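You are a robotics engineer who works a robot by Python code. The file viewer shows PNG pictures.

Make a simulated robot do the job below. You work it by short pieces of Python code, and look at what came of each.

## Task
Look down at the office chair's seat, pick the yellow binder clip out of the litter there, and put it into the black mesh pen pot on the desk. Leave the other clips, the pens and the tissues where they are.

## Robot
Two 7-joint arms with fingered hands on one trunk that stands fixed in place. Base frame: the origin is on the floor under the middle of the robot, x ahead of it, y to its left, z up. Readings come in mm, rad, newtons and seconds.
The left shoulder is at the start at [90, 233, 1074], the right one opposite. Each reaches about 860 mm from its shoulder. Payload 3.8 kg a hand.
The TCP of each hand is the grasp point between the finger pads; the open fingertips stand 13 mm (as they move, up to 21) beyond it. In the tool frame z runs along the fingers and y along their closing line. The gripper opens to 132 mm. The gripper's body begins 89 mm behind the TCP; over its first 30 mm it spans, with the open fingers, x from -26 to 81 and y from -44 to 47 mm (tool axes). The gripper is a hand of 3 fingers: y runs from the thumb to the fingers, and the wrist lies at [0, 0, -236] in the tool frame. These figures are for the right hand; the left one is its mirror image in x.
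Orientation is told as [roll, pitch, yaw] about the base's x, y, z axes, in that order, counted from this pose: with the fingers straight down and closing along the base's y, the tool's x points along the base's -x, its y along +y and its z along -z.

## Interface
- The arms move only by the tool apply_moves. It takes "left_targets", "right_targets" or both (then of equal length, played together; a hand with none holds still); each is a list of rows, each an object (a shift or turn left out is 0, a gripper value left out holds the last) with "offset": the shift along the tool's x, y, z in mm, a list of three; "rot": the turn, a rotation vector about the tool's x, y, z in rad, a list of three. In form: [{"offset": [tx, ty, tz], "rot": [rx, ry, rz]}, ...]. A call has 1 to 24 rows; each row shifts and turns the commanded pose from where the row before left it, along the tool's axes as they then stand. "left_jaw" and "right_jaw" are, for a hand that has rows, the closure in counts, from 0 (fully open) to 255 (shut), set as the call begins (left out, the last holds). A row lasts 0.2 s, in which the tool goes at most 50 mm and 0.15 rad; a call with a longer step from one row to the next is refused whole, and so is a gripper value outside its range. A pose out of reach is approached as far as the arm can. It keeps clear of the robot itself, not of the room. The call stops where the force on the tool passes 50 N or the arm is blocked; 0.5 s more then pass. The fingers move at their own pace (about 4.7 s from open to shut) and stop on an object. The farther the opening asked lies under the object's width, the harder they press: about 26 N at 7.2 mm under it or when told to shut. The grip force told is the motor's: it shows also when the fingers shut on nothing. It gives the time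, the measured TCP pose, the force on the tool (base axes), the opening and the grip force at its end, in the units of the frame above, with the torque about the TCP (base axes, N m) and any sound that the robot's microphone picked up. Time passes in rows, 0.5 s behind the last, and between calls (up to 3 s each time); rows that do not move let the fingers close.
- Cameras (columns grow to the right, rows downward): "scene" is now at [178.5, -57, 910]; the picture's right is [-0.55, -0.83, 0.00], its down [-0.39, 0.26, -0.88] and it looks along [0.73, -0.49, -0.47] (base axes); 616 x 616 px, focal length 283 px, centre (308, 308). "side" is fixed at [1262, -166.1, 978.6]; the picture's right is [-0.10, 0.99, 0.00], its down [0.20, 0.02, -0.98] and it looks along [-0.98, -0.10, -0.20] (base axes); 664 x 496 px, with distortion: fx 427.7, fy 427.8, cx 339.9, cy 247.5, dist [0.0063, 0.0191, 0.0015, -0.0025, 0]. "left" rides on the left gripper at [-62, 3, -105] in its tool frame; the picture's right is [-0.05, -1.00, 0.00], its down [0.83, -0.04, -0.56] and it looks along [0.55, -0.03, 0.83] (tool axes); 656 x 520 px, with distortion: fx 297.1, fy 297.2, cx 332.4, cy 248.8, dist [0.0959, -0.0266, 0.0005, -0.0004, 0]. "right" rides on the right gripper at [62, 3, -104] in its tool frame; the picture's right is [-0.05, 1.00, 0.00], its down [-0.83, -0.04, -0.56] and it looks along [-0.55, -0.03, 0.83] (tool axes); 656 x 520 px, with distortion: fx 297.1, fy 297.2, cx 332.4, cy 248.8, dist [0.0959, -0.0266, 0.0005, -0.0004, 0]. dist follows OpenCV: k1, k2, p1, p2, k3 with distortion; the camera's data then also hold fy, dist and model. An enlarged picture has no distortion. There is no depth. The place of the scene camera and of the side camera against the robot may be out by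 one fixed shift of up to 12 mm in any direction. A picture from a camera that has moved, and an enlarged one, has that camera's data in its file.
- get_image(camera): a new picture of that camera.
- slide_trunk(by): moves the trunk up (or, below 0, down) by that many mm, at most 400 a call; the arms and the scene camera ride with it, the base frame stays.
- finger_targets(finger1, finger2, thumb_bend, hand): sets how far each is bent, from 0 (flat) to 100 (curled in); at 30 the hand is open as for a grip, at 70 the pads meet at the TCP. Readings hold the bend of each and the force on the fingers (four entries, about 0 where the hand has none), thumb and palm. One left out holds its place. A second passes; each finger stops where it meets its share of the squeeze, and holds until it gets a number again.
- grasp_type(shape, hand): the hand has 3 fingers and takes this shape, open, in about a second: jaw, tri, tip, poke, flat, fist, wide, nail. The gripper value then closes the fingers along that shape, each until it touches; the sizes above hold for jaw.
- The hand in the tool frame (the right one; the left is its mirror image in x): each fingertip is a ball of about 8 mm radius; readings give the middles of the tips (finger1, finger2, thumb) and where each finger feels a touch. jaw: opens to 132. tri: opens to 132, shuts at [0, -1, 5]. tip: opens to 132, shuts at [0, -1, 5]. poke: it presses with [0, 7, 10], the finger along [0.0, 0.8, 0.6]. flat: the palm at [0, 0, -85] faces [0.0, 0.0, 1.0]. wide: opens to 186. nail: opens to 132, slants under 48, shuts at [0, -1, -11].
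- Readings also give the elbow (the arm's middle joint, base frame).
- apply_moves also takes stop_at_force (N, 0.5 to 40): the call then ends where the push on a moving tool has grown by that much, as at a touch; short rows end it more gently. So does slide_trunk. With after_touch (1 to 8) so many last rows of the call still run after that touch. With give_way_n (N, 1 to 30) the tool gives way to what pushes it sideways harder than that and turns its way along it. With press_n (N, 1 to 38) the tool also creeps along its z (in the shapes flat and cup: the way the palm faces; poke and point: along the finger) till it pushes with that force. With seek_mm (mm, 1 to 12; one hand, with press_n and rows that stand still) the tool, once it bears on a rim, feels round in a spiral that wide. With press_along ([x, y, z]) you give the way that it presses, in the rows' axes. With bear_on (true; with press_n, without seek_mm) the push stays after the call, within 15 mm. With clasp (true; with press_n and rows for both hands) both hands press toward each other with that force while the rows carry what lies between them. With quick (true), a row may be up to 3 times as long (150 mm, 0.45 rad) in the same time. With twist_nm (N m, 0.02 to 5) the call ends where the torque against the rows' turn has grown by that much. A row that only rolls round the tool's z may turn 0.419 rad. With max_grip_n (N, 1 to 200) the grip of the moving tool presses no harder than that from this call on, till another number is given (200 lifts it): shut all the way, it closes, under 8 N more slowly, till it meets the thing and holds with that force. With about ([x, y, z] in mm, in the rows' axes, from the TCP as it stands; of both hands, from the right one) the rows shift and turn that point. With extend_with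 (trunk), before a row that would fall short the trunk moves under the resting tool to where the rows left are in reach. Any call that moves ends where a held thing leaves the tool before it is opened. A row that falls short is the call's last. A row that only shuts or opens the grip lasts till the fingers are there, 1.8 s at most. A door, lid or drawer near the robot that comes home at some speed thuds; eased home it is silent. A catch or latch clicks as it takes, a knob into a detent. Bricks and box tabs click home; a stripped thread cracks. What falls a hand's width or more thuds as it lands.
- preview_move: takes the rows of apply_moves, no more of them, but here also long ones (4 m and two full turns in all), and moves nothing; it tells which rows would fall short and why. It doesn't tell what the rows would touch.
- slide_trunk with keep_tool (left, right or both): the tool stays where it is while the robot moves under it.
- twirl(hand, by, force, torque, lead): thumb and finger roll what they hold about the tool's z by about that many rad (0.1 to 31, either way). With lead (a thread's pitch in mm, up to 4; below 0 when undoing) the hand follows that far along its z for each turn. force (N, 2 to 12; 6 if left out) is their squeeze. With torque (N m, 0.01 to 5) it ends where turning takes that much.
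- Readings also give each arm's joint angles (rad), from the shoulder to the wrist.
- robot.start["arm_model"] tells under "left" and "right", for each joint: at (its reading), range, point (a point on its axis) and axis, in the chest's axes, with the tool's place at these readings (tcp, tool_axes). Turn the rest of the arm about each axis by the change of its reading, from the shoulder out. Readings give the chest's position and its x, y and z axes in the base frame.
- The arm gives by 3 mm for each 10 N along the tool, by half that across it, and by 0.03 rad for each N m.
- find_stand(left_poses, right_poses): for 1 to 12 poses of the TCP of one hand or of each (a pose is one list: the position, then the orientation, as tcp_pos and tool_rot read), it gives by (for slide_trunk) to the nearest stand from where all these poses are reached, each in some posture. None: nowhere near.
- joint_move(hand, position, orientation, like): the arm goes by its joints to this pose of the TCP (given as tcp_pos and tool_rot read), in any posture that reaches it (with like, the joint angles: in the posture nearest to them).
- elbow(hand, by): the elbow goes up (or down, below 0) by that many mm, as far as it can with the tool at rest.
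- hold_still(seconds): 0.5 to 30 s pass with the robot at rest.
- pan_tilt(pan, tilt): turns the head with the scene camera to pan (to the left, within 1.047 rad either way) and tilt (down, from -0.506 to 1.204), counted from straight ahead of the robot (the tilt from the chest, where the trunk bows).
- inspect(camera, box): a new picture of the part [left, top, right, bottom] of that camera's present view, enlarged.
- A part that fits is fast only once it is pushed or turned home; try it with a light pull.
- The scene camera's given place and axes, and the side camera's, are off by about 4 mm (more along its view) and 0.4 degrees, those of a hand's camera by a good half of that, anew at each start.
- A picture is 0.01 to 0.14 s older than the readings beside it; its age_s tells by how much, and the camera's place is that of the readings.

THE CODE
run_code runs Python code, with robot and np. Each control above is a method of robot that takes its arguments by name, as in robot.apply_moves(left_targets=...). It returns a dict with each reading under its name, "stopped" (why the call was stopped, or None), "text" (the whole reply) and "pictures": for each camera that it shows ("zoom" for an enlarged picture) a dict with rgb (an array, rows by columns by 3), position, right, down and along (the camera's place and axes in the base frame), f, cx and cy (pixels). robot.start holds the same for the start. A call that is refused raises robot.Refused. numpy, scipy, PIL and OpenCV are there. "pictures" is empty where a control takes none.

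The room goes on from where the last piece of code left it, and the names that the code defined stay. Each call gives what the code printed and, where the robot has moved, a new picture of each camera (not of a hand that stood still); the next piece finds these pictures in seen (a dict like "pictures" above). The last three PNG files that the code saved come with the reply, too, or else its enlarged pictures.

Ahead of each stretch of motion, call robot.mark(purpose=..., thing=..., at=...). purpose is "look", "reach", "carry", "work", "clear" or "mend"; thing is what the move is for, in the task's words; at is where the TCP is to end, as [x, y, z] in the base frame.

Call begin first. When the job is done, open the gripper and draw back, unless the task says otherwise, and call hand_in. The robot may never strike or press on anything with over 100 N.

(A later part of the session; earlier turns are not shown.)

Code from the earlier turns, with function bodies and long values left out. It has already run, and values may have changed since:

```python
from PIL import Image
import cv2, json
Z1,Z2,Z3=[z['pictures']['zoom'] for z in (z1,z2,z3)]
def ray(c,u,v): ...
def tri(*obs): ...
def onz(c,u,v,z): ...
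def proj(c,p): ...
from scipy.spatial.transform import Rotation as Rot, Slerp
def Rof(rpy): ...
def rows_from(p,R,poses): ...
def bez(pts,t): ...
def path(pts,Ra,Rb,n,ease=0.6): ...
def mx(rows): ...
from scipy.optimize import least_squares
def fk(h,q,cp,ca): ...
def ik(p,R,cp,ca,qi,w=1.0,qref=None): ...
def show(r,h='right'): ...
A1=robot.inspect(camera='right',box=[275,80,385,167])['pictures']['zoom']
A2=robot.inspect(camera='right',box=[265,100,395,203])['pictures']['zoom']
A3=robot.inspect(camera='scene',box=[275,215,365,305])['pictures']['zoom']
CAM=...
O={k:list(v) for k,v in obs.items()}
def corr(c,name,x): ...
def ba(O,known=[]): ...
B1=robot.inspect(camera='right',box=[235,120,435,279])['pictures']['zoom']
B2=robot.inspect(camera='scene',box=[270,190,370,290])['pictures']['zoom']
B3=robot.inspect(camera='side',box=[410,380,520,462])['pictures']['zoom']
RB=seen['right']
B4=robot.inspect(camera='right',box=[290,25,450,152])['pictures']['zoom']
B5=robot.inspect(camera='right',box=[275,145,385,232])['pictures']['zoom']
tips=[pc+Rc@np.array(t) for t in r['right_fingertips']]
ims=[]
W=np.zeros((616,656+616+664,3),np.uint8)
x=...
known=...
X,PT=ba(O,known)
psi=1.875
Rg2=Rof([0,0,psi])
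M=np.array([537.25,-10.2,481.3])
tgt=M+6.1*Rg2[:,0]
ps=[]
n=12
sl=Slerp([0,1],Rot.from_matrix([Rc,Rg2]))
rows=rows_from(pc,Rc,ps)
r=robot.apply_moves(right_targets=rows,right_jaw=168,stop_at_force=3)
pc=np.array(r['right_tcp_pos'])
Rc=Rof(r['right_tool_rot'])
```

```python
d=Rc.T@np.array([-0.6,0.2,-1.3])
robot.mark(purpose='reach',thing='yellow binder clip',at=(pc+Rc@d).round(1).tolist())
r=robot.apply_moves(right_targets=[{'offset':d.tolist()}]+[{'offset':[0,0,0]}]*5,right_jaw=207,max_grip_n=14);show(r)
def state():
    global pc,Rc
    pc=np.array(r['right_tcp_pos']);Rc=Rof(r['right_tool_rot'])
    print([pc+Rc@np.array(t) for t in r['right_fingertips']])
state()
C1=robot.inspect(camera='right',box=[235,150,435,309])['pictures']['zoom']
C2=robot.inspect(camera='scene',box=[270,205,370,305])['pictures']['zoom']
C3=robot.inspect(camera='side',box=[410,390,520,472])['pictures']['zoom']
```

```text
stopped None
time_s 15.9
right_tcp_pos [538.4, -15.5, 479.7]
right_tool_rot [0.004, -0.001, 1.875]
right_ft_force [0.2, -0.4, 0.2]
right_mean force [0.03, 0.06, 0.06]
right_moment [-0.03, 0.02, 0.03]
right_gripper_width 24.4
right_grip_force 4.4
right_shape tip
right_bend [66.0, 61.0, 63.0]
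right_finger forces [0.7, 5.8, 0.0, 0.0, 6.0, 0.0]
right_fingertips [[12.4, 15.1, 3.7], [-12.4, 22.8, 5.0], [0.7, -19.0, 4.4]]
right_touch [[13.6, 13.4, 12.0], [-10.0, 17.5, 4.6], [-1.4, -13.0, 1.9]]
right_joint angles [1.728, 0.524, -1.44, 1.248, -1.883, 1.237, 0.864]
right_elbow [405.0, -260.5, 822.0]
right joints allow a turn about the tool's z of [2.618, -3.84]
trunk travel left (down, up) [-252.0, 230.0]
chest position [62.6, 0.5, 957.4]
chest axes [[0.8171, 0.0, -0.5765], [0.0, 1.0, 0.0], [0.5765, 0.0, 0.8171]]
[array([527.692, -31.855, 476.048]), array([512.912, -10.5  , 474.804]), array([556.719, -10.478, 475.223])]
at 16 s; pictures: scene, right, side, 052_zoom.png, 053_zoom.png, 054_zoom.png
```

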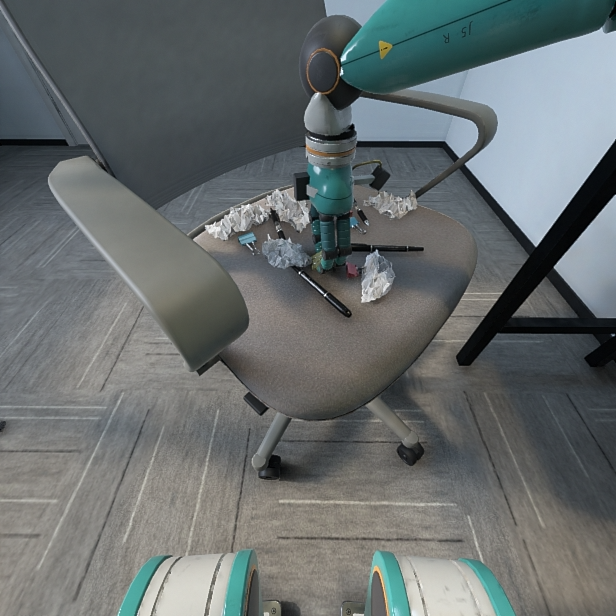

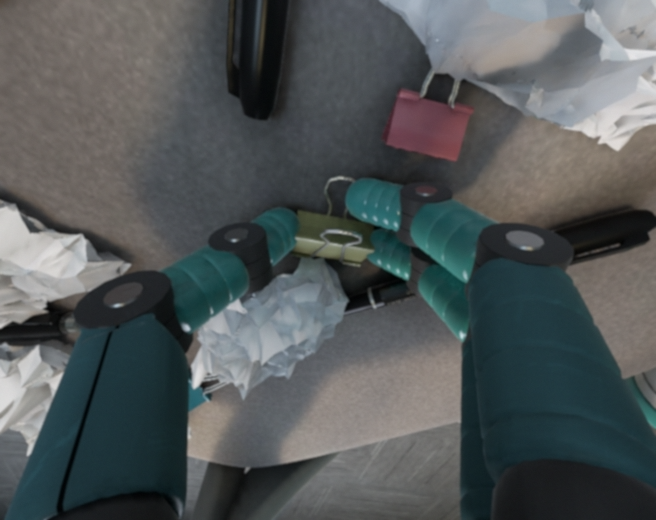

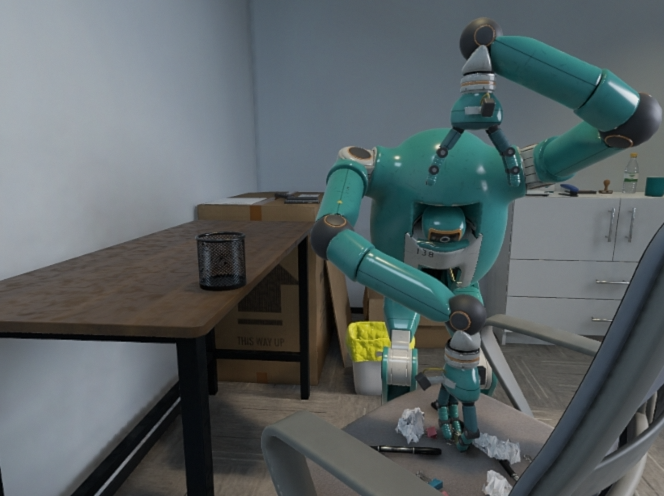

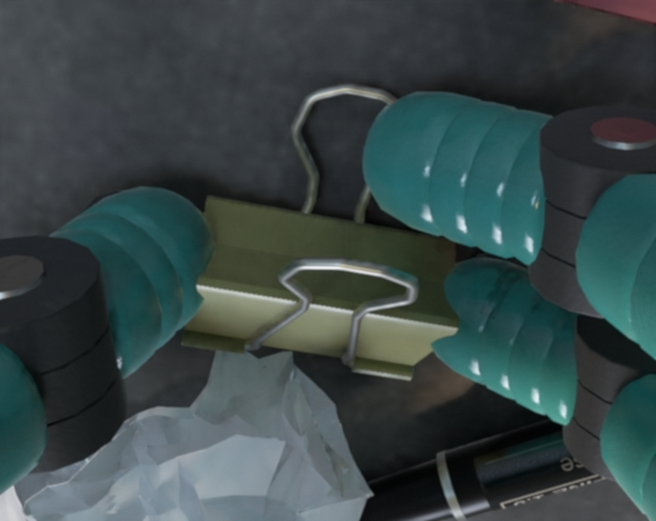

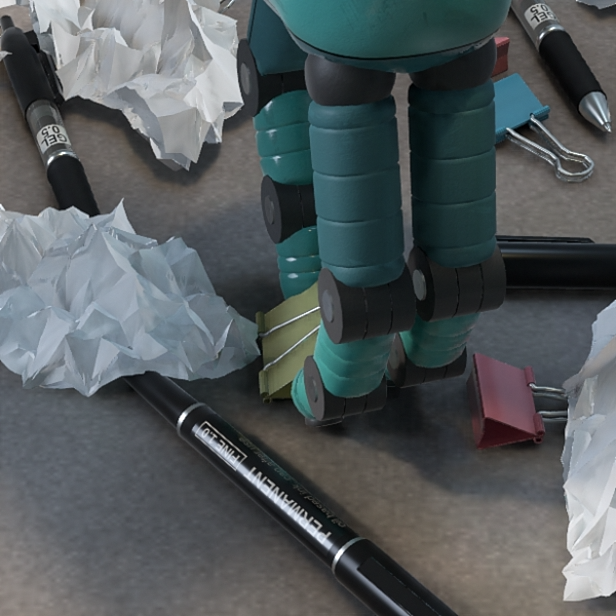

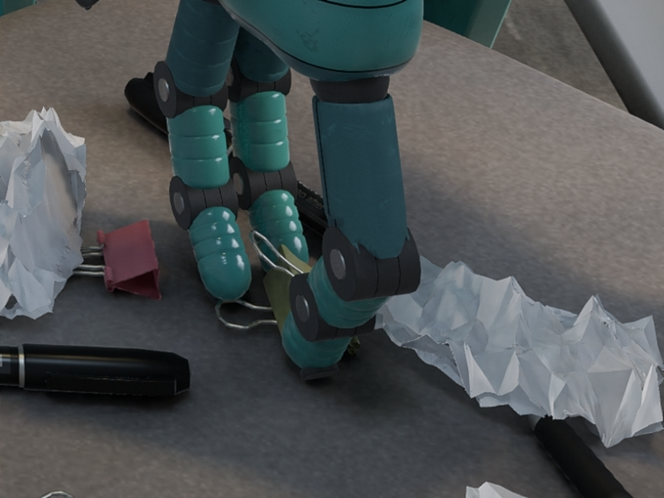

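```python
tgt=pc+[0,-25,70]
ps=path([pc,pc+[0,-8,10],pc+[0,-8,45],tgt],Rc,Rc,8,ease=0.8)
rows=rows_from(pc,Rc,ps)
robot.mark(purpose='carry',thing='yellow binder clip',at=tgt.round(1).tolist())
r=robot.apply_moves(right_targets=rows);show(r);state()
C1=robot.inspect(camera='right',box=[235,150,435,309])['pictures']['zoom']
C2=robot.inspect(camera='scene',box=[260,170,400,310])['pictures']['zoom']
C3=robot.inspect(camera='side',box=[395,360,505,442])['pictures']['zoom']
```

```text
stopped None
time_s 18.0
right_tcp_pos [537.9, -40.4, 548.8]
right_tool_rot [0.001, 0.0, 1.873]
right_ft_force [0.4, 0.0, -0.1]
right_moment [-0.01, -0.03, -0.01]
right_gripper_width 27.1
right_grip_force 5.0
right_shape tip
right_bend [63.0, 61.0, 62.0]
right_finger forces [0.0, 1.3, 0.0, 0.0, 1.4, 0.0]
right_fingertips [[12.8, 20.3, 4.8], [-12.2, 21.9, 5.8], [0.1, -22.6, 4.3]]
right_touch [None, [-9.8, 16.4, 4.2], [-2.2, -14.8, 3.4]]
right_joint angles [1.796, 0.677, -1.389, 1.466, -1.826, 1.342, 0.915]
right_elbow [415.0, -299.8, 860.6]
right joints allow a turn about the tool's z of [2.094, -3.84]
trunk travel left (down, up) [-252.0, 230.0]
chest position [62.7, 0.5, 957.4]
chest axes [[0.817, 0.0, -0.5766], [0.0, 1.0, 0.0], [0.5766, 0.0, 0.817]]
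[array([522.325, -58.663, 544.02 ]), array([513.356, -35.273, 543.022]), array([559.501, -33.77 , 544.477])]
at 18 s; pictures: scene, right, side, 057_zoom.png, 058_zoom.png, 059_zoom.png
```

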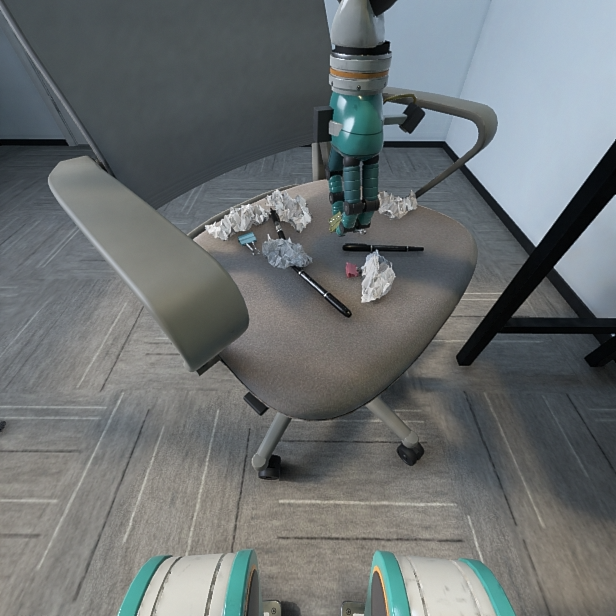

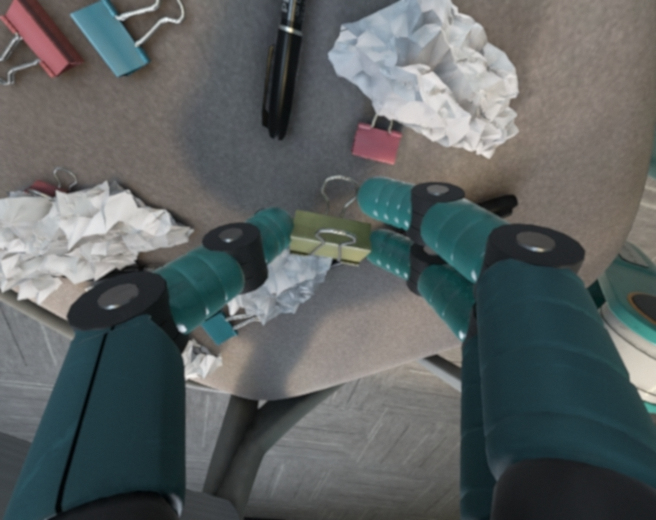

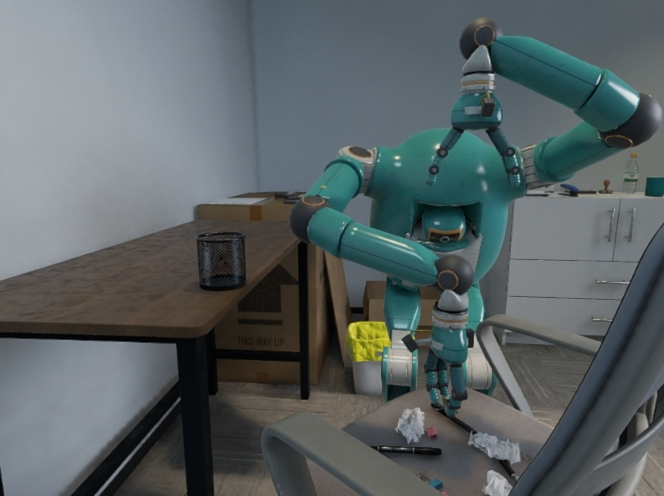

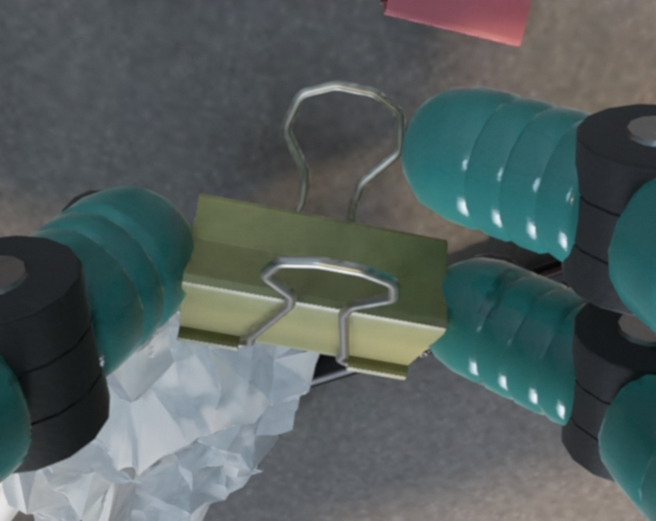

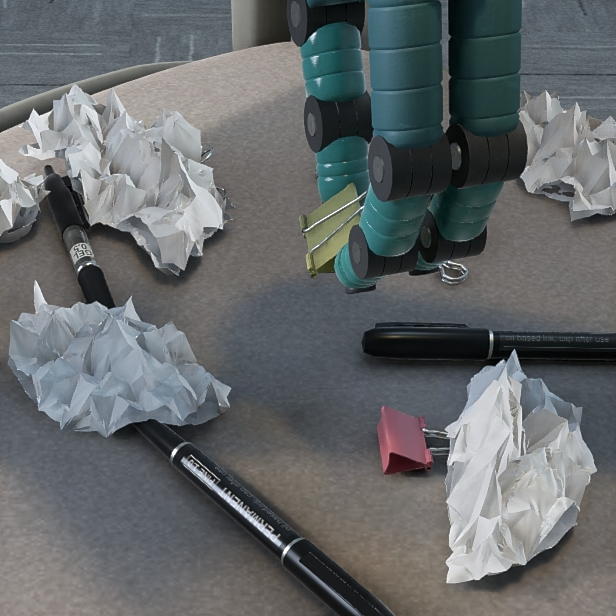

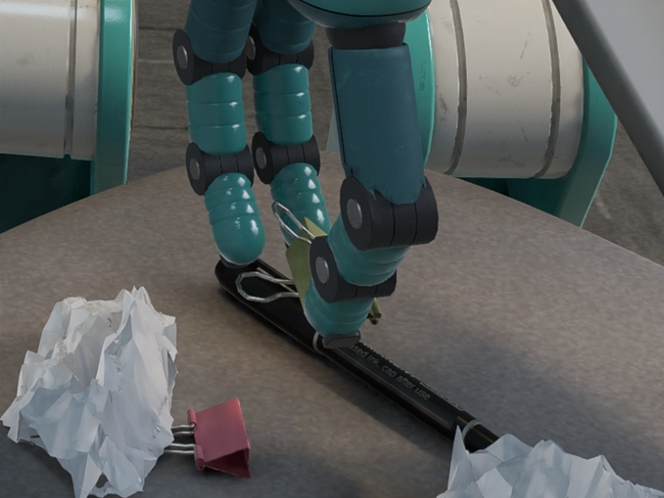

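```python
c=corr(seen['right'],'right',X)
def on_toolx(c,u,v,x):
    o,d=ray(c,u,v);o=Rc.T@(o-pc);d=Rc.T@d
    return (o+d*(x-o[0])/d[0]).round(1)
print('thumb distal',on_toolx(c,229,235,9),'rim',on_toolx(c,202,242,8.5),on_toolx(c,260,232,8.5))
print('thumb mid',on_toolx(c,119,295,10),'rim',on_toolx(c,68,318,9.5),on_toolx(c,167,285,9.5))
print('f1 distal',on_toolx(c,438,189,21),'rim',on_toolx(c,412,188,20.5),on_toolx(c,465,194,20.5))
print('f1 mid',on_toolx(c,535,241,22),'rim',on_toolx(c,488,237,21.5),on_toolx(c,585,254,21.5))
pot=np.array([473.5,-469,835.7])
Rp=Rof([0,0,1.3])
for yaw in (1.875,1.3,0.8):
    ps=path([pc,[530,-230,660],[490,-290,960],pot+[0,0,65]],Rc,Rof([0,0,yaw]),22,ease=0.8)
    ps.append((pot+[0,0,-10],Rof([0,0,yaw])))
    rows=rows_from(pc,Rc,ps);print(yaw,mx(rows[:-1]),robot.preview_move(right_targets=rows)['text'])
q=np.array(r['right_joint angles'])
ps=path([pc,[530,-230,660],[490,-290,960],pot+[0,0,65]],Rc,Rp,22,ease=0.8)
for p_,R_ in ps:
    q,e=ik(p_,R_,r['chest position'],r['chest axes'],q,w=1)
    print(p_.round(),q.round(2),fk('right',q,r['chest position'],r['chest axes'])[2][3].round(),round(e,1))
print(r['left_tcp_pos'],r['left_tool_rot'])
g=robot.inspect(camera='right',box=[235,150,435,309]);print(g['text'])
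```

```text
thumb distal [  9.  -32.4 -15.2] rim [  8.5 -40.5 -18. ] [  8.5 -22.6 -13.3]
thumb mid [ 10.  -50.8 -43.7] rim [  9.5 -58.4 -50.1] [  9.5 -41.1 -40.3]
f1 distal [ 21.   35.2 -14.5] rim [ 20.5  28.2 -11.3] [ 20.5  41.9 -18.3]
f1 mid [ 22.   45.2 -46.9] rim [ 21.5  37.4 -43.7] [ 21.5  51.9 -51.5]
1.875 (np.float64(37.34948466846631), np.float64(0.00014317821063276353)) every row is in reach
right fingertips at the last pose, as now bent (base frame): [[459.0, -487.0, 821.0], [450.0, -465.0, 821.0], [495.0, -463.0, 822.0]]
1.3 (np.float64(37.34928201451803), np.float64(0.0363800549752196)) every row is in reach
right fingertips at the last pose, as now bent (base frame): [[451.0, -476.0, 821.0], [456.0, -452.0, 821.0], [495.0, -476.0, 822.0]]
0.8 (np.float64(37.34876578951438), np.float64(0.06812003302993914)) every row is in reach
right fingertips at the last pose, as now bent (base frame): [[451.0, -464.0, 821.0], [467.0, -446.0, 821.0], [490.0, -485.0, 822.0]]
[538. -47. 553.] [ 1.8   0.7  -1.39  1.49 -1.82  1.35  0.92] [ 411. -308.  863.] 0.0
[537. -59. 560.] [ 1.8   0.74 -1.38  1.53 -1.82  1.35  0.93] [ 410. -320.  868.] 0.0
[536. -74. 571.] [ 1.8   0.79 -1.37  1.57 -1.8   1.36  0.95] [ 407. -334.  875.] 0.0
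[535. -91. 585.] [ 1.8   0.85 -1.35  1.63 -1.78  1.38  0.96] [ 403. -352.  885.] 0.0
[ 533. -110.  603.] [ 1.81  0.92 -1.34  1.69 -1.76  1.4   0.97] [ 397. -371.  896.] 0.0
[ 531. -131.  623.] [ 1.82  1.   -1.31  1.74 -1.72  1.42  0.98] [ 390. -390.  909.] 0.0
[ 528. -152.  647.] [ 1.84  1.08 -1.29  1.8  -1.68  1.45  0.99] [ 380. -409.  924.] 0.0
[ 525. -174.  674.] [ 1.86  1.15 -1.26  1.84 -1.63  1.48  1.  ] [ 369. -427.  940.] 0.0
[ 521. -195.  702.] [ 1.88  1.23 -1.23  1.88 -1.58  1.51  1.  ] [ 356. -444.  957.] 0.0
[ 517. -217.  731.] [ 1.91  1.31 -1.2   1.9  -1.52  1.55  0.99] [ 342. -459.  973.] 0.0
[ 513. -239.  761.] [ 1.94  1.38 -1.17  1.92 -1.46  1.59  0.98] [ 327. -472.  989.] 0.0
[ 508. -261.  791.] [ 1.97  1.45 -1.14  1.92 -1.41  1.64  0.96] [ 311. -484. 1002.] 0.0
[ 504. -283.  820.] [ 2.01  1.52 -1.11  1.9  -1.36  1.69  0.94] [ 295. -493. 1014.] 0.0
[ 499. -307.  847.] [ 2.04  1.57 -1.09  1.88 -1.32  1.74  0.92] [ 280. -502. 1024.] 0.0
[ 494. -331.  870.] [ 2.06  1.63 -1.07  1.84 -1.29  1.8   0.88] [ 265. -509. 1032.] 0.0
[ 489. -357.  889.] [ 2.08  1.68 -1.06  1.8  -1.27  1.84  0.84] [ 250. -515. 1037.] 0.0
[ 484. -383.  901.] [ 2.09  1.72 -1.05  1.76 -1.27  1.87  0.79] [ 237. -520. 1041.] 0.0
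[ 481. -408.  907.] [ 2.08  1.76 -1.05  1.72 -1.27  1.89  0.74] [ 224. -525. 1043.] 0.0
[ 478. -430.  908.] [ 2.07  1.8  -1.06  1.69 -1.28  1.89  0.69] [ 214. -528. 1044.] 0.0
[ 476. -448.  906.] [ 2.06  1.83 -1.07  1.66 -1.29  1.88  0.65] [ 205. -531. 1044.] 0.0
[ 474. -461.  903.] [ 2.05  1.85 -1.08  1.64 -1.3   1.87  0.62] [ 200. -533. 1044.] 0.0
[ 474. -469.  901.] [ 2.04  1.86 -1.08  1.63 -1.3   1.86  0.6 ] [ 196. -534. 1044.] 0.0
[440.5, 4.4, 945.5] [-0.002, 0.0, 0.002]
3.30 times; it has an f, cx and cy of its own
at 18 s; pictures: scene, side, 064_zoom.png
```

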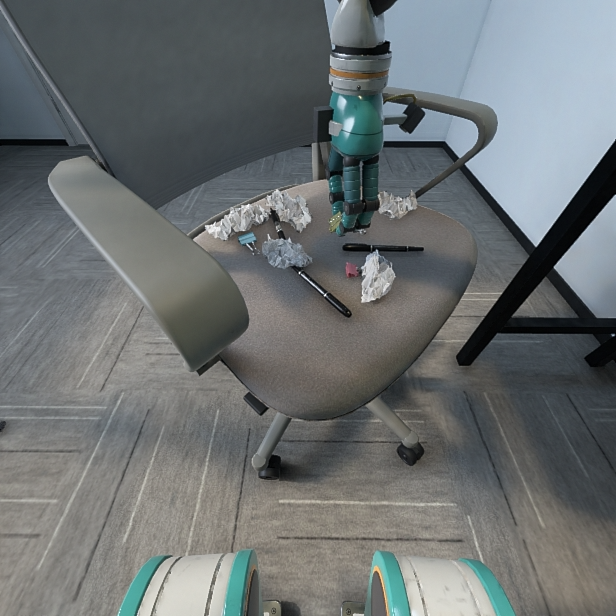

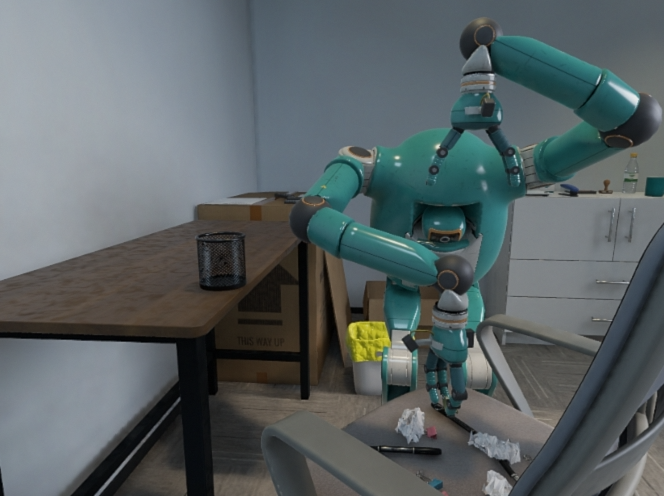

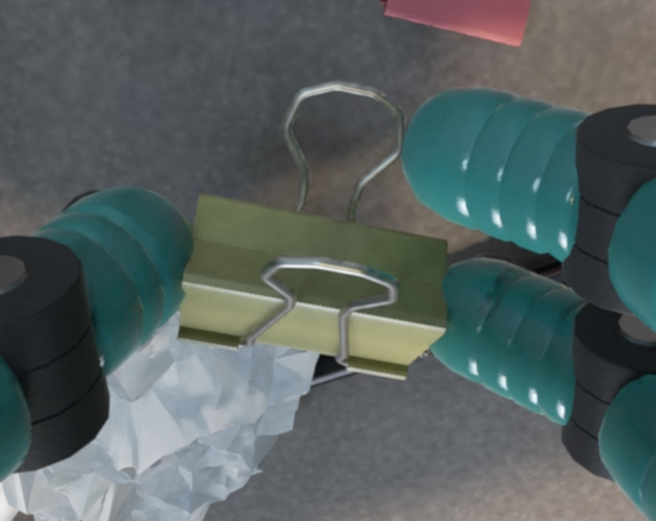

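```python
tgt=pot+[0,0,50]
ps=path([pc,[530,-220,660],[490,-300,985],tgt],Rc,Rc,24,ease=0.9)
rows=rows_from(pc,Rc,ps);print(mx(rows))
pv=robot.preview_move(right_targets=rows)['text'];print(pv)
assert 'every row is in reach' in pv
robot.mark(purpose='carry',thing='yellow binder clip',at=tgt.round(1).tolist())
r=robot.apply_moves(right_targets=rows);show(r);state()
D1=robot.inspect(camera='right',box=[180,60,480,298])['pictures']['zoom']
D3=robot.inspect(camera='side',box=[155,180,295,285])['pictures']['zoom']
```

```text
(np.float64(35.64320708073279), np.float64(0.0))
every row is in reach
right fingertips at the last pose, as now bent (base frame): [[459.0, -487.0, 881.0], [449.0, -465.0, 881.0], [495.0, -463.0, 882.0]]
stopped None
time_s 23.3
right_tcp_pos [473.7, -469.8, 885.5]
right_tool_rot [0.002, 0.001, 1.876]
right_ft_force [-1.0, 0.3, -0.4]
right_moment [-0.01, 0.01, 0.05]
right_gripper_width 25.8
right_grip_force 4.9
right_shape tip
right_bend [65.0, 62.0, 62.0]
right_finger forces [0.2, 4.8, 0.0, 0.0, 4.5, 0.0]
right_fingertips [[11.8, 16.4, 3.7], [-12.2, 21.9, 5.8], [0.6, -19.9, 1.7]]
right_touch [None, [-9.9, 17.3, 4.1], [0.1, -14.1, 2.0]]
right_joint angles [1.97, 1.868, -1.056, 1.651, -1.297, 1.82, 0.026]
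right_elbow [195.0, -534.1, 1043.6]
right joints allow a turn about the tool's z of [2.967, -2.967]
trunk travel left (down, up) [-252.0, 230.0]
chest position [63.7, 0.3, 956.2]
chest axes [[0.8166, 0.0, -0.5773], [0.0, 1.0, 0.0], [0.5773, 0.0, 0.8166]]
[array([ 461.598, -485.988,  881.845]), array([ 449.137, -464.753,  879.732]), array([ 492.858, -464.395,  883.761])]
at 23 s; pictures: scene, right, side, 068_zoom.png, 069_zoom.png
```

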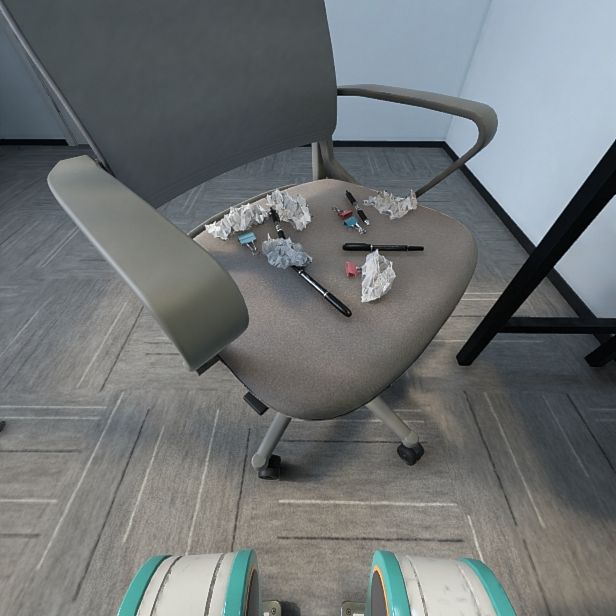

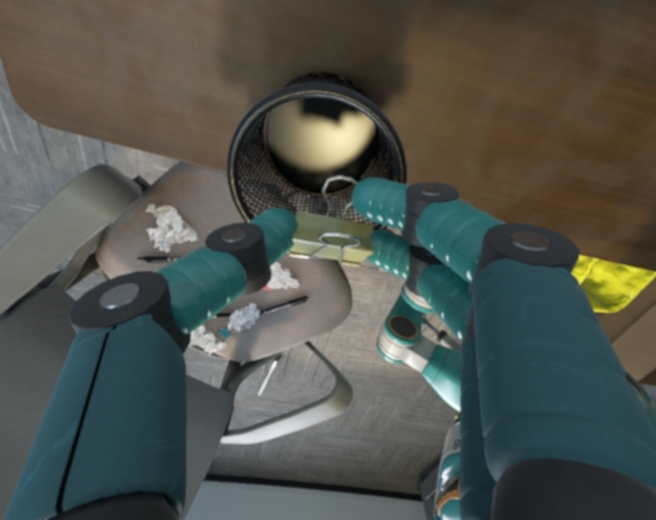

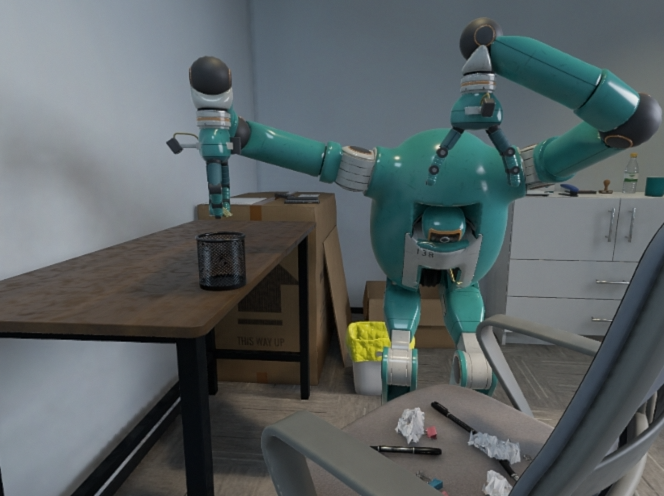

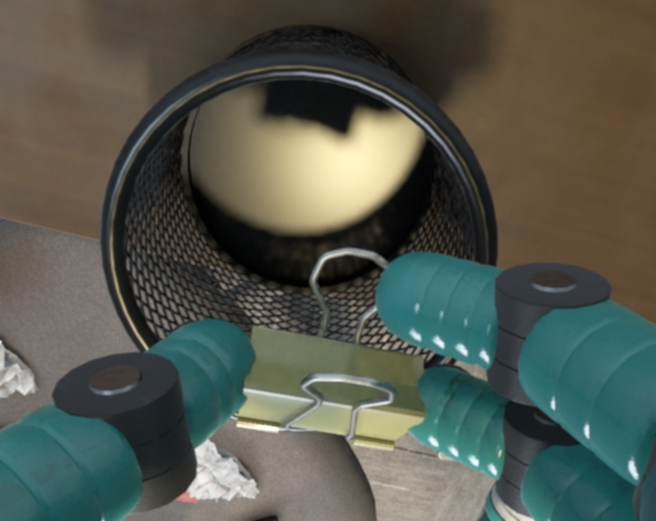

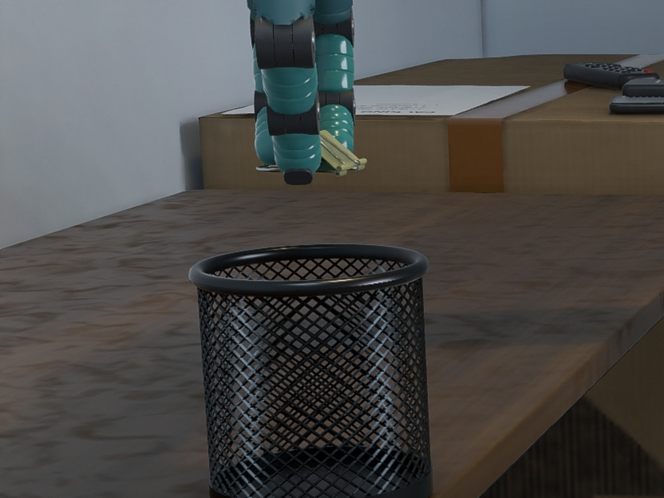

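```python
c=corr(D1,'right',X)
pts=np.array([onz(c,u,v,835.7) for u,v in [(102,240),(131,137),(200,73),(300,53),(400,78),(462,136),(497,240),(128,338)]])
def circ(pts):
    s=least_squares(lambda a:np.hypot(pts[:,0]-a[0],pts[:,1]-a[1])-a[2],[473,-469,45]);return s.x,s.fun
print(circ(pts))
pts=np.array([onz(c,u,v,835.7) for u,v in [(123,240),(150,150),(205,100),(300,81),(395,108),(445,158),(476,240),(146,325)]]);print(circ(pts))
c=corr(D3,'side',X);print(proj(c,pot),proj(c,pc+Rc@np.array(r['right_fingertips'][2])))
```

```text
(array([ 479.618, -465.514,   47.139]), array([-0.454, -0.114,  0.27 , -0.213,  0.327,  0.016, -0.219,  0.387]))
(array([ 479.82 , -465.95 ,   41.808]), array([-0.056,  0.326,  0.345, -0.471, -0.066, -0.196,  0.339, -0.222]))
[309.015 268.334] [294.517 156.382]
at 23 s; pictures: none, as the robot has not moved
```

```python
tgt=np.array([480.0,-466.0,845.0])
ps=path([pc,np.r_[tgt[:2],pc[2]-15],tgt],Rc,Rc,8,ease=0.5)
robot.mark(purpose='carry',thing='yellow binder clip',at=tgt.tolist())
r=robot.apply_moves(right_targets=rows_from(pc,Rc,ps),stop_at_force=3);show(r);state()
E0=robot.inspect(camera='side',box=[155,195,295,300])['pictures']['zoom']
if r['stopped'] is None and np.linalg.norm(pc-tgt)<4:
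    robot.mark(purpose='clear',thing='yellow binder clip',at=tgt.tolist())
    r=robot.apply_moves(right_targets=[{'offset':[0,0,0]}]*2,right_jaw=182);print(r['text']);state()
E1=robot.inspect(camera='right',box=[180,80,480,318])['pictures']['zoom']
E3=robot.inspect(camera='side',box=[155,195,295,300])['pictures']['zoom']
```

```text
stopped None
time_s 25.6
right_tcp_pos [479.7, -465.8, 845.7]
right_tool_rot [0.004, 0.0, 1.872]
right_ft_force [-0.2, 0.1, 0.1]
right_moment [0.01, 0.01, 0.01]
right_gripper_width 24.7
right_grip_force 1.2
right_shape tip
right_bend [64.0, 61.0, 63.0]
right_finger forces [0.0, 2.5, 0.1, 0.0, 2.3, 0.0]
right_fingertips [[12.3, 18.3, 5.3], [-12.2, 21.9, 5.8], [0.4, -21.5, 3.6]]
right_touch [None, [-9.3, 17.2, 3.3], [-1.9, -14.1, 2.9]]
right_joint angles [1.892, 1.871, -1.093, 1.698, -1.306, 1.698, 0.037]
right_elbow [196.5, -538.4, 1038.8]
right joints allow a turn about the tool's z of [2.967, -2.967]
trunk travel left (down, up) [-252.0, 230.0]
chest position [63.7, 0.3, 956.2]
chest axes [[0.8166, 0.0, -0.5773], [0.0, 1.0, 0.0], [0.5773, 0.0, 0.8166]]
[array([ 465.853, -482.982,  840.473]), array([ 455.145, -460.653,  839.988]), array([ 500.337, -459.808,  842.014])]
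time_s: 26.9
left_tcp_pos: [440.5, 4.4, 945.5]
left_tool_rot: [-0.002, 0.0, 0.002]
left_ft_force: [-0.6, -0.3, -0.3]
left_mean force: [0.07, -0.01, -0.04]
left_moment: [-0.02, 0.01, 0.06]
left_gripper_width: 131.8
left_grip_force: 0.1
left_shape: jaw
left_bend: [30.0, 30.0, 30.0]
left_finger forces: [0.0, 0.0, 0.0, 0.0, 0.0, 0.0]
left_fingertips: [[-12.2, 74.3, 4.5], [11.9, 73.9, 4.8], [-0.3, -75.0, 3.1]]
left_joint angles: [2.339, 0.716, -0.911, 1.693, -1.272, 2.009, 0.04]
left_elbow: [422.2, 268.5, 1046.9]
right_tcp_pos: [479.6, -465.8, 845.8]
right_tool_rot: [0.004, 0.0, 1.872]
right_ft_force: [-0.3, -0.5, -0.6]
right_mean force: [-0.11, -0.12, 0.21]
right_moment: [0.02, 0.01, -0.01]
right_gripper_width: 37.2
right_grip_force: 0.0
right_shape: tip
right_bend: [59.0, 58.0, 59.0]
right_finger forces: [0.0, 0.0, 0.0, 0.0, 0.0, 0.0]
right_fingertips: [[11.0, 27.2, 4.6], [-12.2, 27.1, 5.3], [-0.3, -29.0, 4.6]]
right_joint angles: [1.892, 1.871, -1.093, 1.698, -1.306, 1.7, 0.037]
right_elbow: [196.5, -538.4, 1038.8]
right joints allow a turn about the tool's z of: [2.967, -2.967]
trunk travel left (down, up): [-252.0, 230.0]
chest position: [63.7, 0.3, 956.2]
chest axes: [[0.8166, 0.0, -0.5773], [0.0, 1.0, 0.0], [0.5773, 0.0, 0.8166]]
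head pan, tilt: [0.0, 0.85]
[array([ 456.871, -484.38 ,  841.309]), array([ 450.081, -462.195,  840.608]), array([ 507.188, -456.916,  841.084])]
at 27 s; pictures: scene, right, side, 072_zoom.png, 074_zoom.png, 075_zoom.png
```

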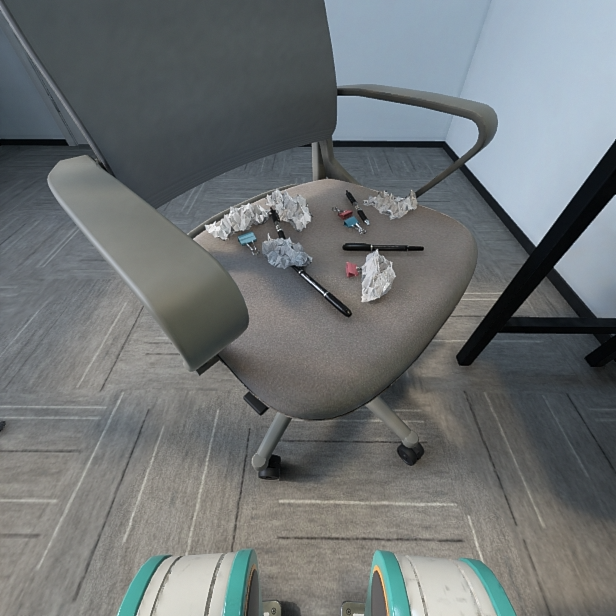

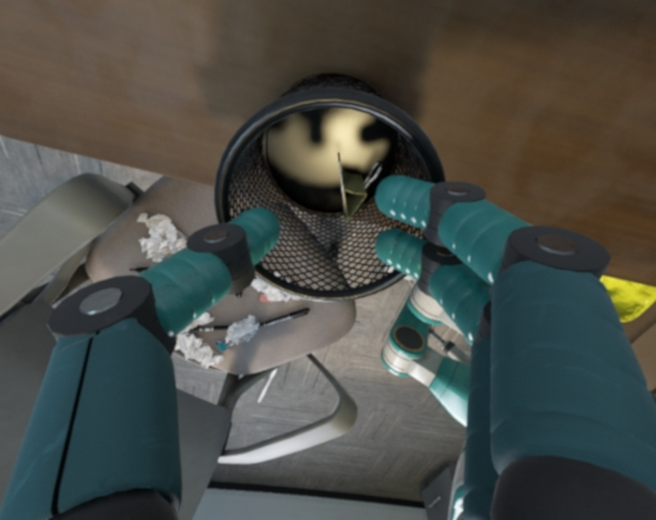

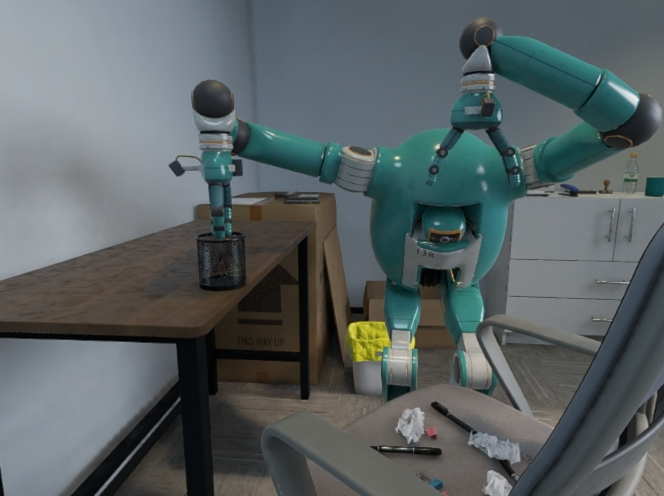

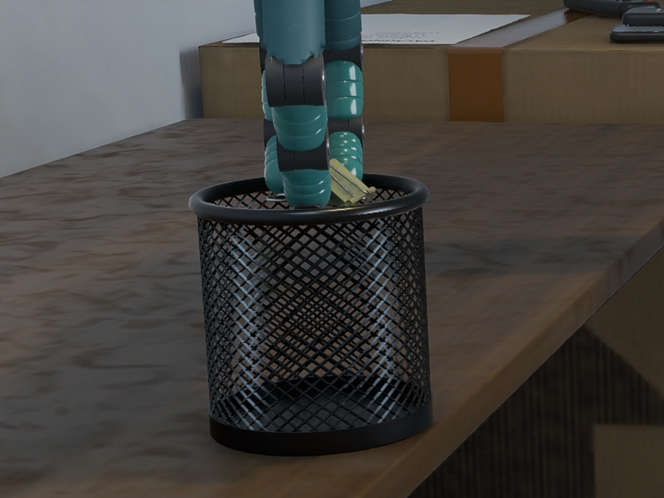

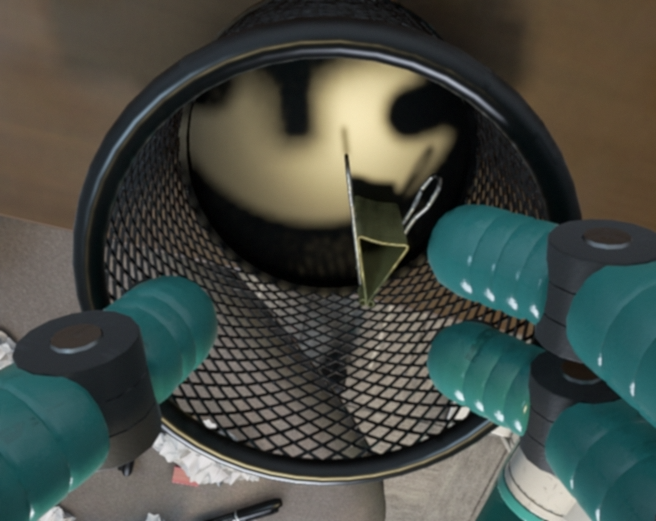

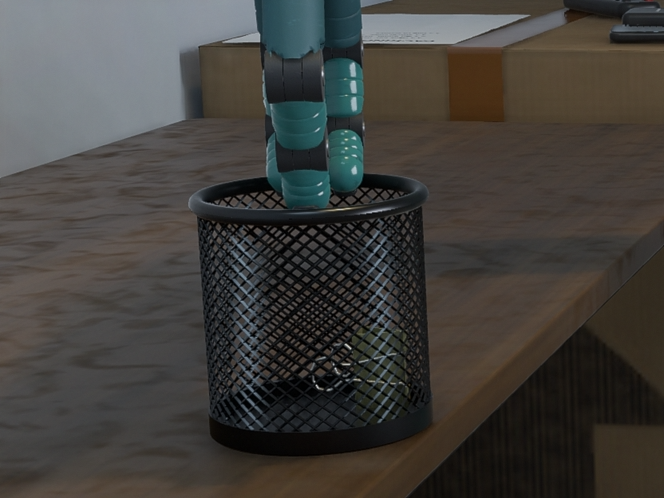

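```python
p1=pc+[0,0,35];tgt=np.array([420,-440,965.])
rows1=rows_from(pc,Rc,[(pc+[0,0,12],Rc),(p1,Rc)])
rows2=rows_from(p1,Rc,path([p1,p1+[0,0,55],tgt],Rc,Rc,12,ease=0.6))
pv=robot.preview_move(right_targets=rows1+rows2)['text'];print(pv)
assert 'every row is in reach' in pv
robot.mark(purpose='clear',thing='black mesh pen pot',at=tgt.tolist())
r=robot.apply_moves(right_targets=rows1)
r=robot.apply_moves(right_targets=rows2,right_jaw=0);show(r);state()
F1=robot.inspect(camera='side',box=[165,220,275,302])['pictures']['zoom']
F2=robot.inspect(camera='scene',box=[195,140,435,380])['pictures']['zoom']
```

```text
right hand would fall short: row 13, 14 (row 13: joint 1, 6 at its end (1 is at the shoulder); short by 6.0 mm and 0.0 rad; another posture of the arm reaches the last pose; with extend_with the robot looks for a place from which the rows are in reach)
right fingertips at the last pose, as now bent (base frame): [[398.0, -460.0, 960.0], [391.0, -437.0, 959.0], [447.0, -432.0, 961.0]]
Traceback (most recent call last):
  File "code23", line 6, in <module>
    assert 'every row is in reach' in pv
           ^^^^^^^^^^^^^^^^^^^^^^^^^^^^^
AssertionError
at 27 s; pictures: scene, side
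```

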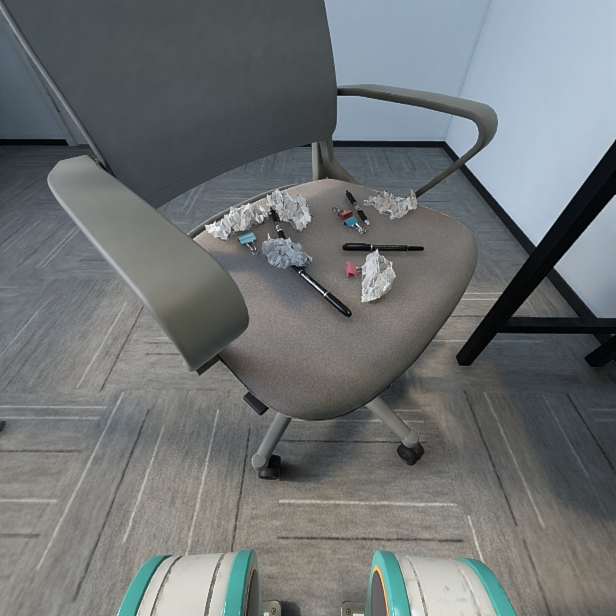

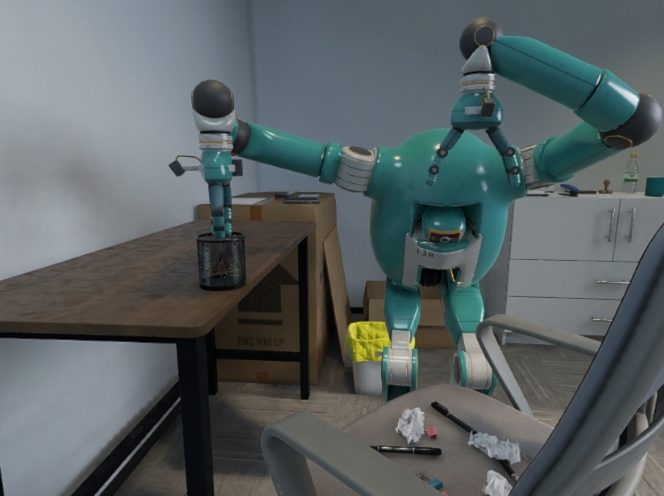

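```python
tgt=np.array([440,-385,945.])
Re=Rot.from_rotvec([0,-0.25,0]).as_matrix()@Rc
rows2=rows_from(p1,Rc,path([p1,p1+[0,0,50],tgt],Rc,Re,13,ease=0.6))
pv=robot.preview_move(right_targets=rows1+rows2)['text'];print(pv)
assert 'every row is in reach' in pv
robot.mark(purpose='clear',thing='black mesh pen pot',at=tgt.tolist())
r=robot.apply_moves(right_targets=rows1)
r=robot.apply_moves(right_targets=rows2,right_jaw=0);show(r);state()
F1=robot.inspect(camera='side',box=[165,220,275,302])['pictures']['zoom']
F3=robot.inspect(camera='side',box=[410,400,520,482])['pictures']['zoom']
F2=robot.inspect(camera='scene',box=[195,140,435,380])['pictures']['zoom']
```

```text
every row is in reach
right fingertips at the last pose, as now bent (base frame): [[420.0, -405.0, 935.0], [414.0, -382.0, 932.0], [467.0, -377.0, 948.0]]
stopped None
time_s 30.7
right_tcp_pos [441.0, -385.4, 946.0]
right_tool_rot [-0.236, 0.071, 1.86]
right_ft_force [0.8, 0.3, 0.6]
right_moment [0.02, -0.01, 0.0]
right_gripper_width 130.8
right_grip_force 0.2
right_shape tip
right_bend [30.0, 30.0, 31.0]
right_finger forces [0.1, 0.0, 0.0, 0.0, 0.0, 0.0]
right_fingertips [[11.9, 73.8, 5.0], [-12.7, 73.7, 5.2], [0.5, -74.7, 4.5]]
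right_joint angles [2.037, 1.983, -0.862, 2.025, -1.215, 1.737, 0.349]
right_elbow [153.5, -541.9, 1058.0]
right joints allow a turn about the tool's z of [2.618, -3.316]
trunk travel left (down, up) [-252.0, 230.0]
chest position [63.8, 0.3, 956.2]
chest axes [[0.8165, 0.0, -0.5773], [0.0, 1.0, 0.0], [0.5773, 0.0, 0.8165]]
[array([ 377.179, -418.411,  924.783]), array([ 370.322, -394.863,  922.867]), array([ 511.499, -363.975,  959.093])]
at 31 s; pictures: scene, right, side, 082_zoom.png, 083_zoom.png, 084_zoom.png
```

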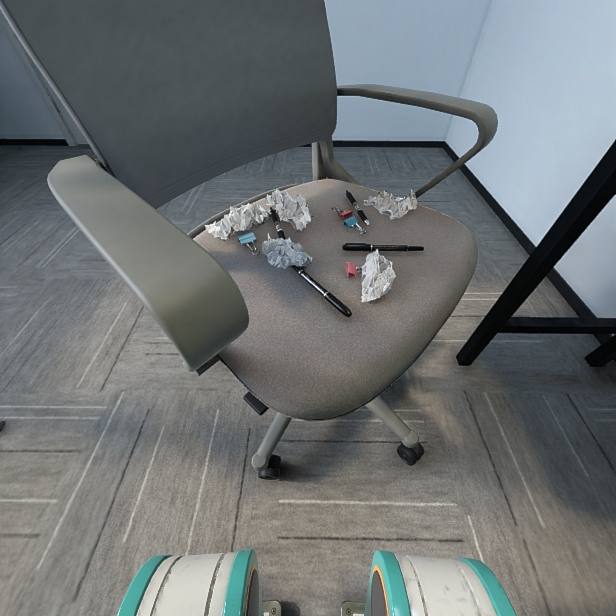

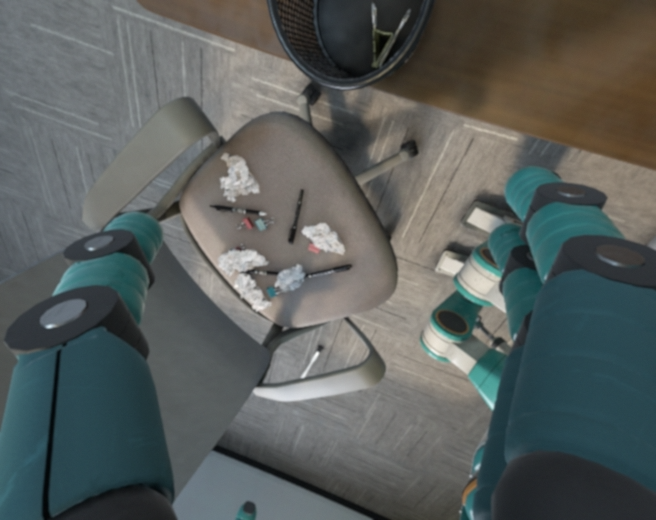

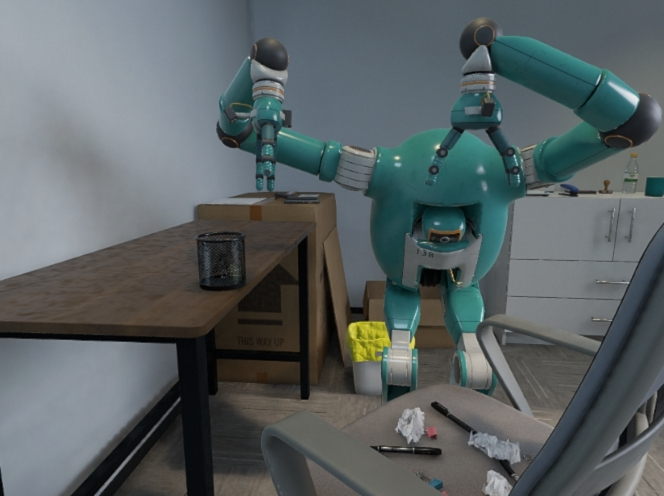

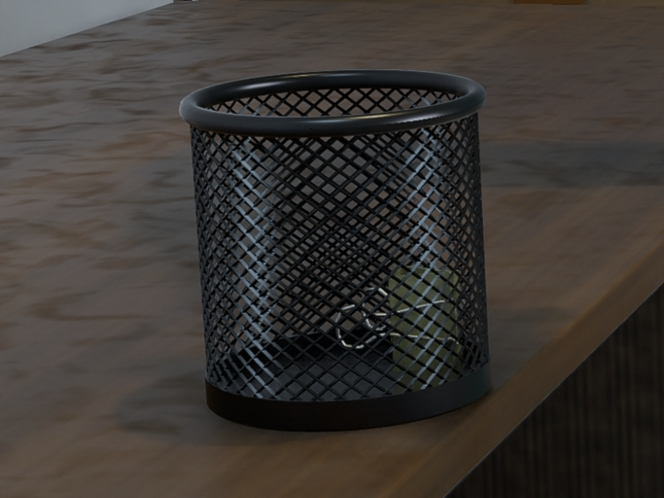

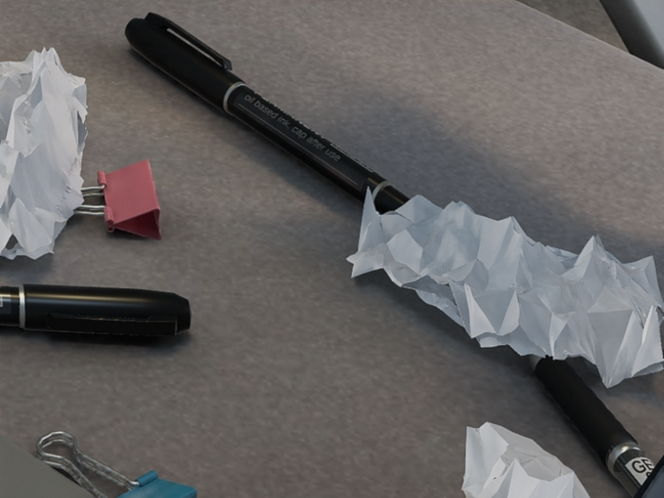

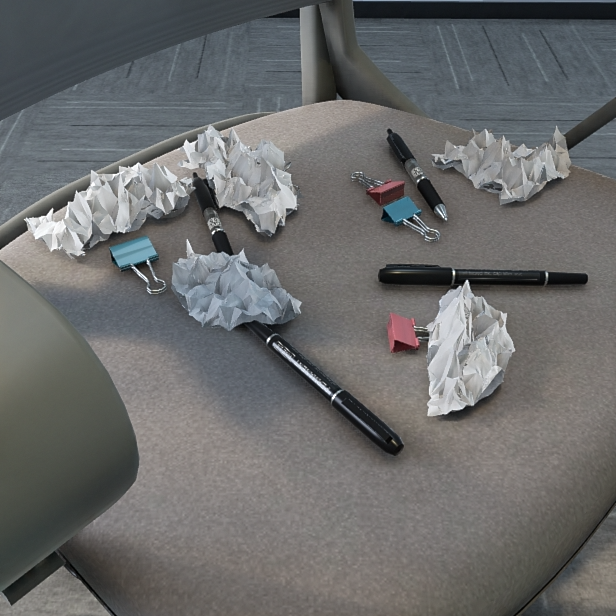

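Request:
hand_in()

```text
Handed in.
```

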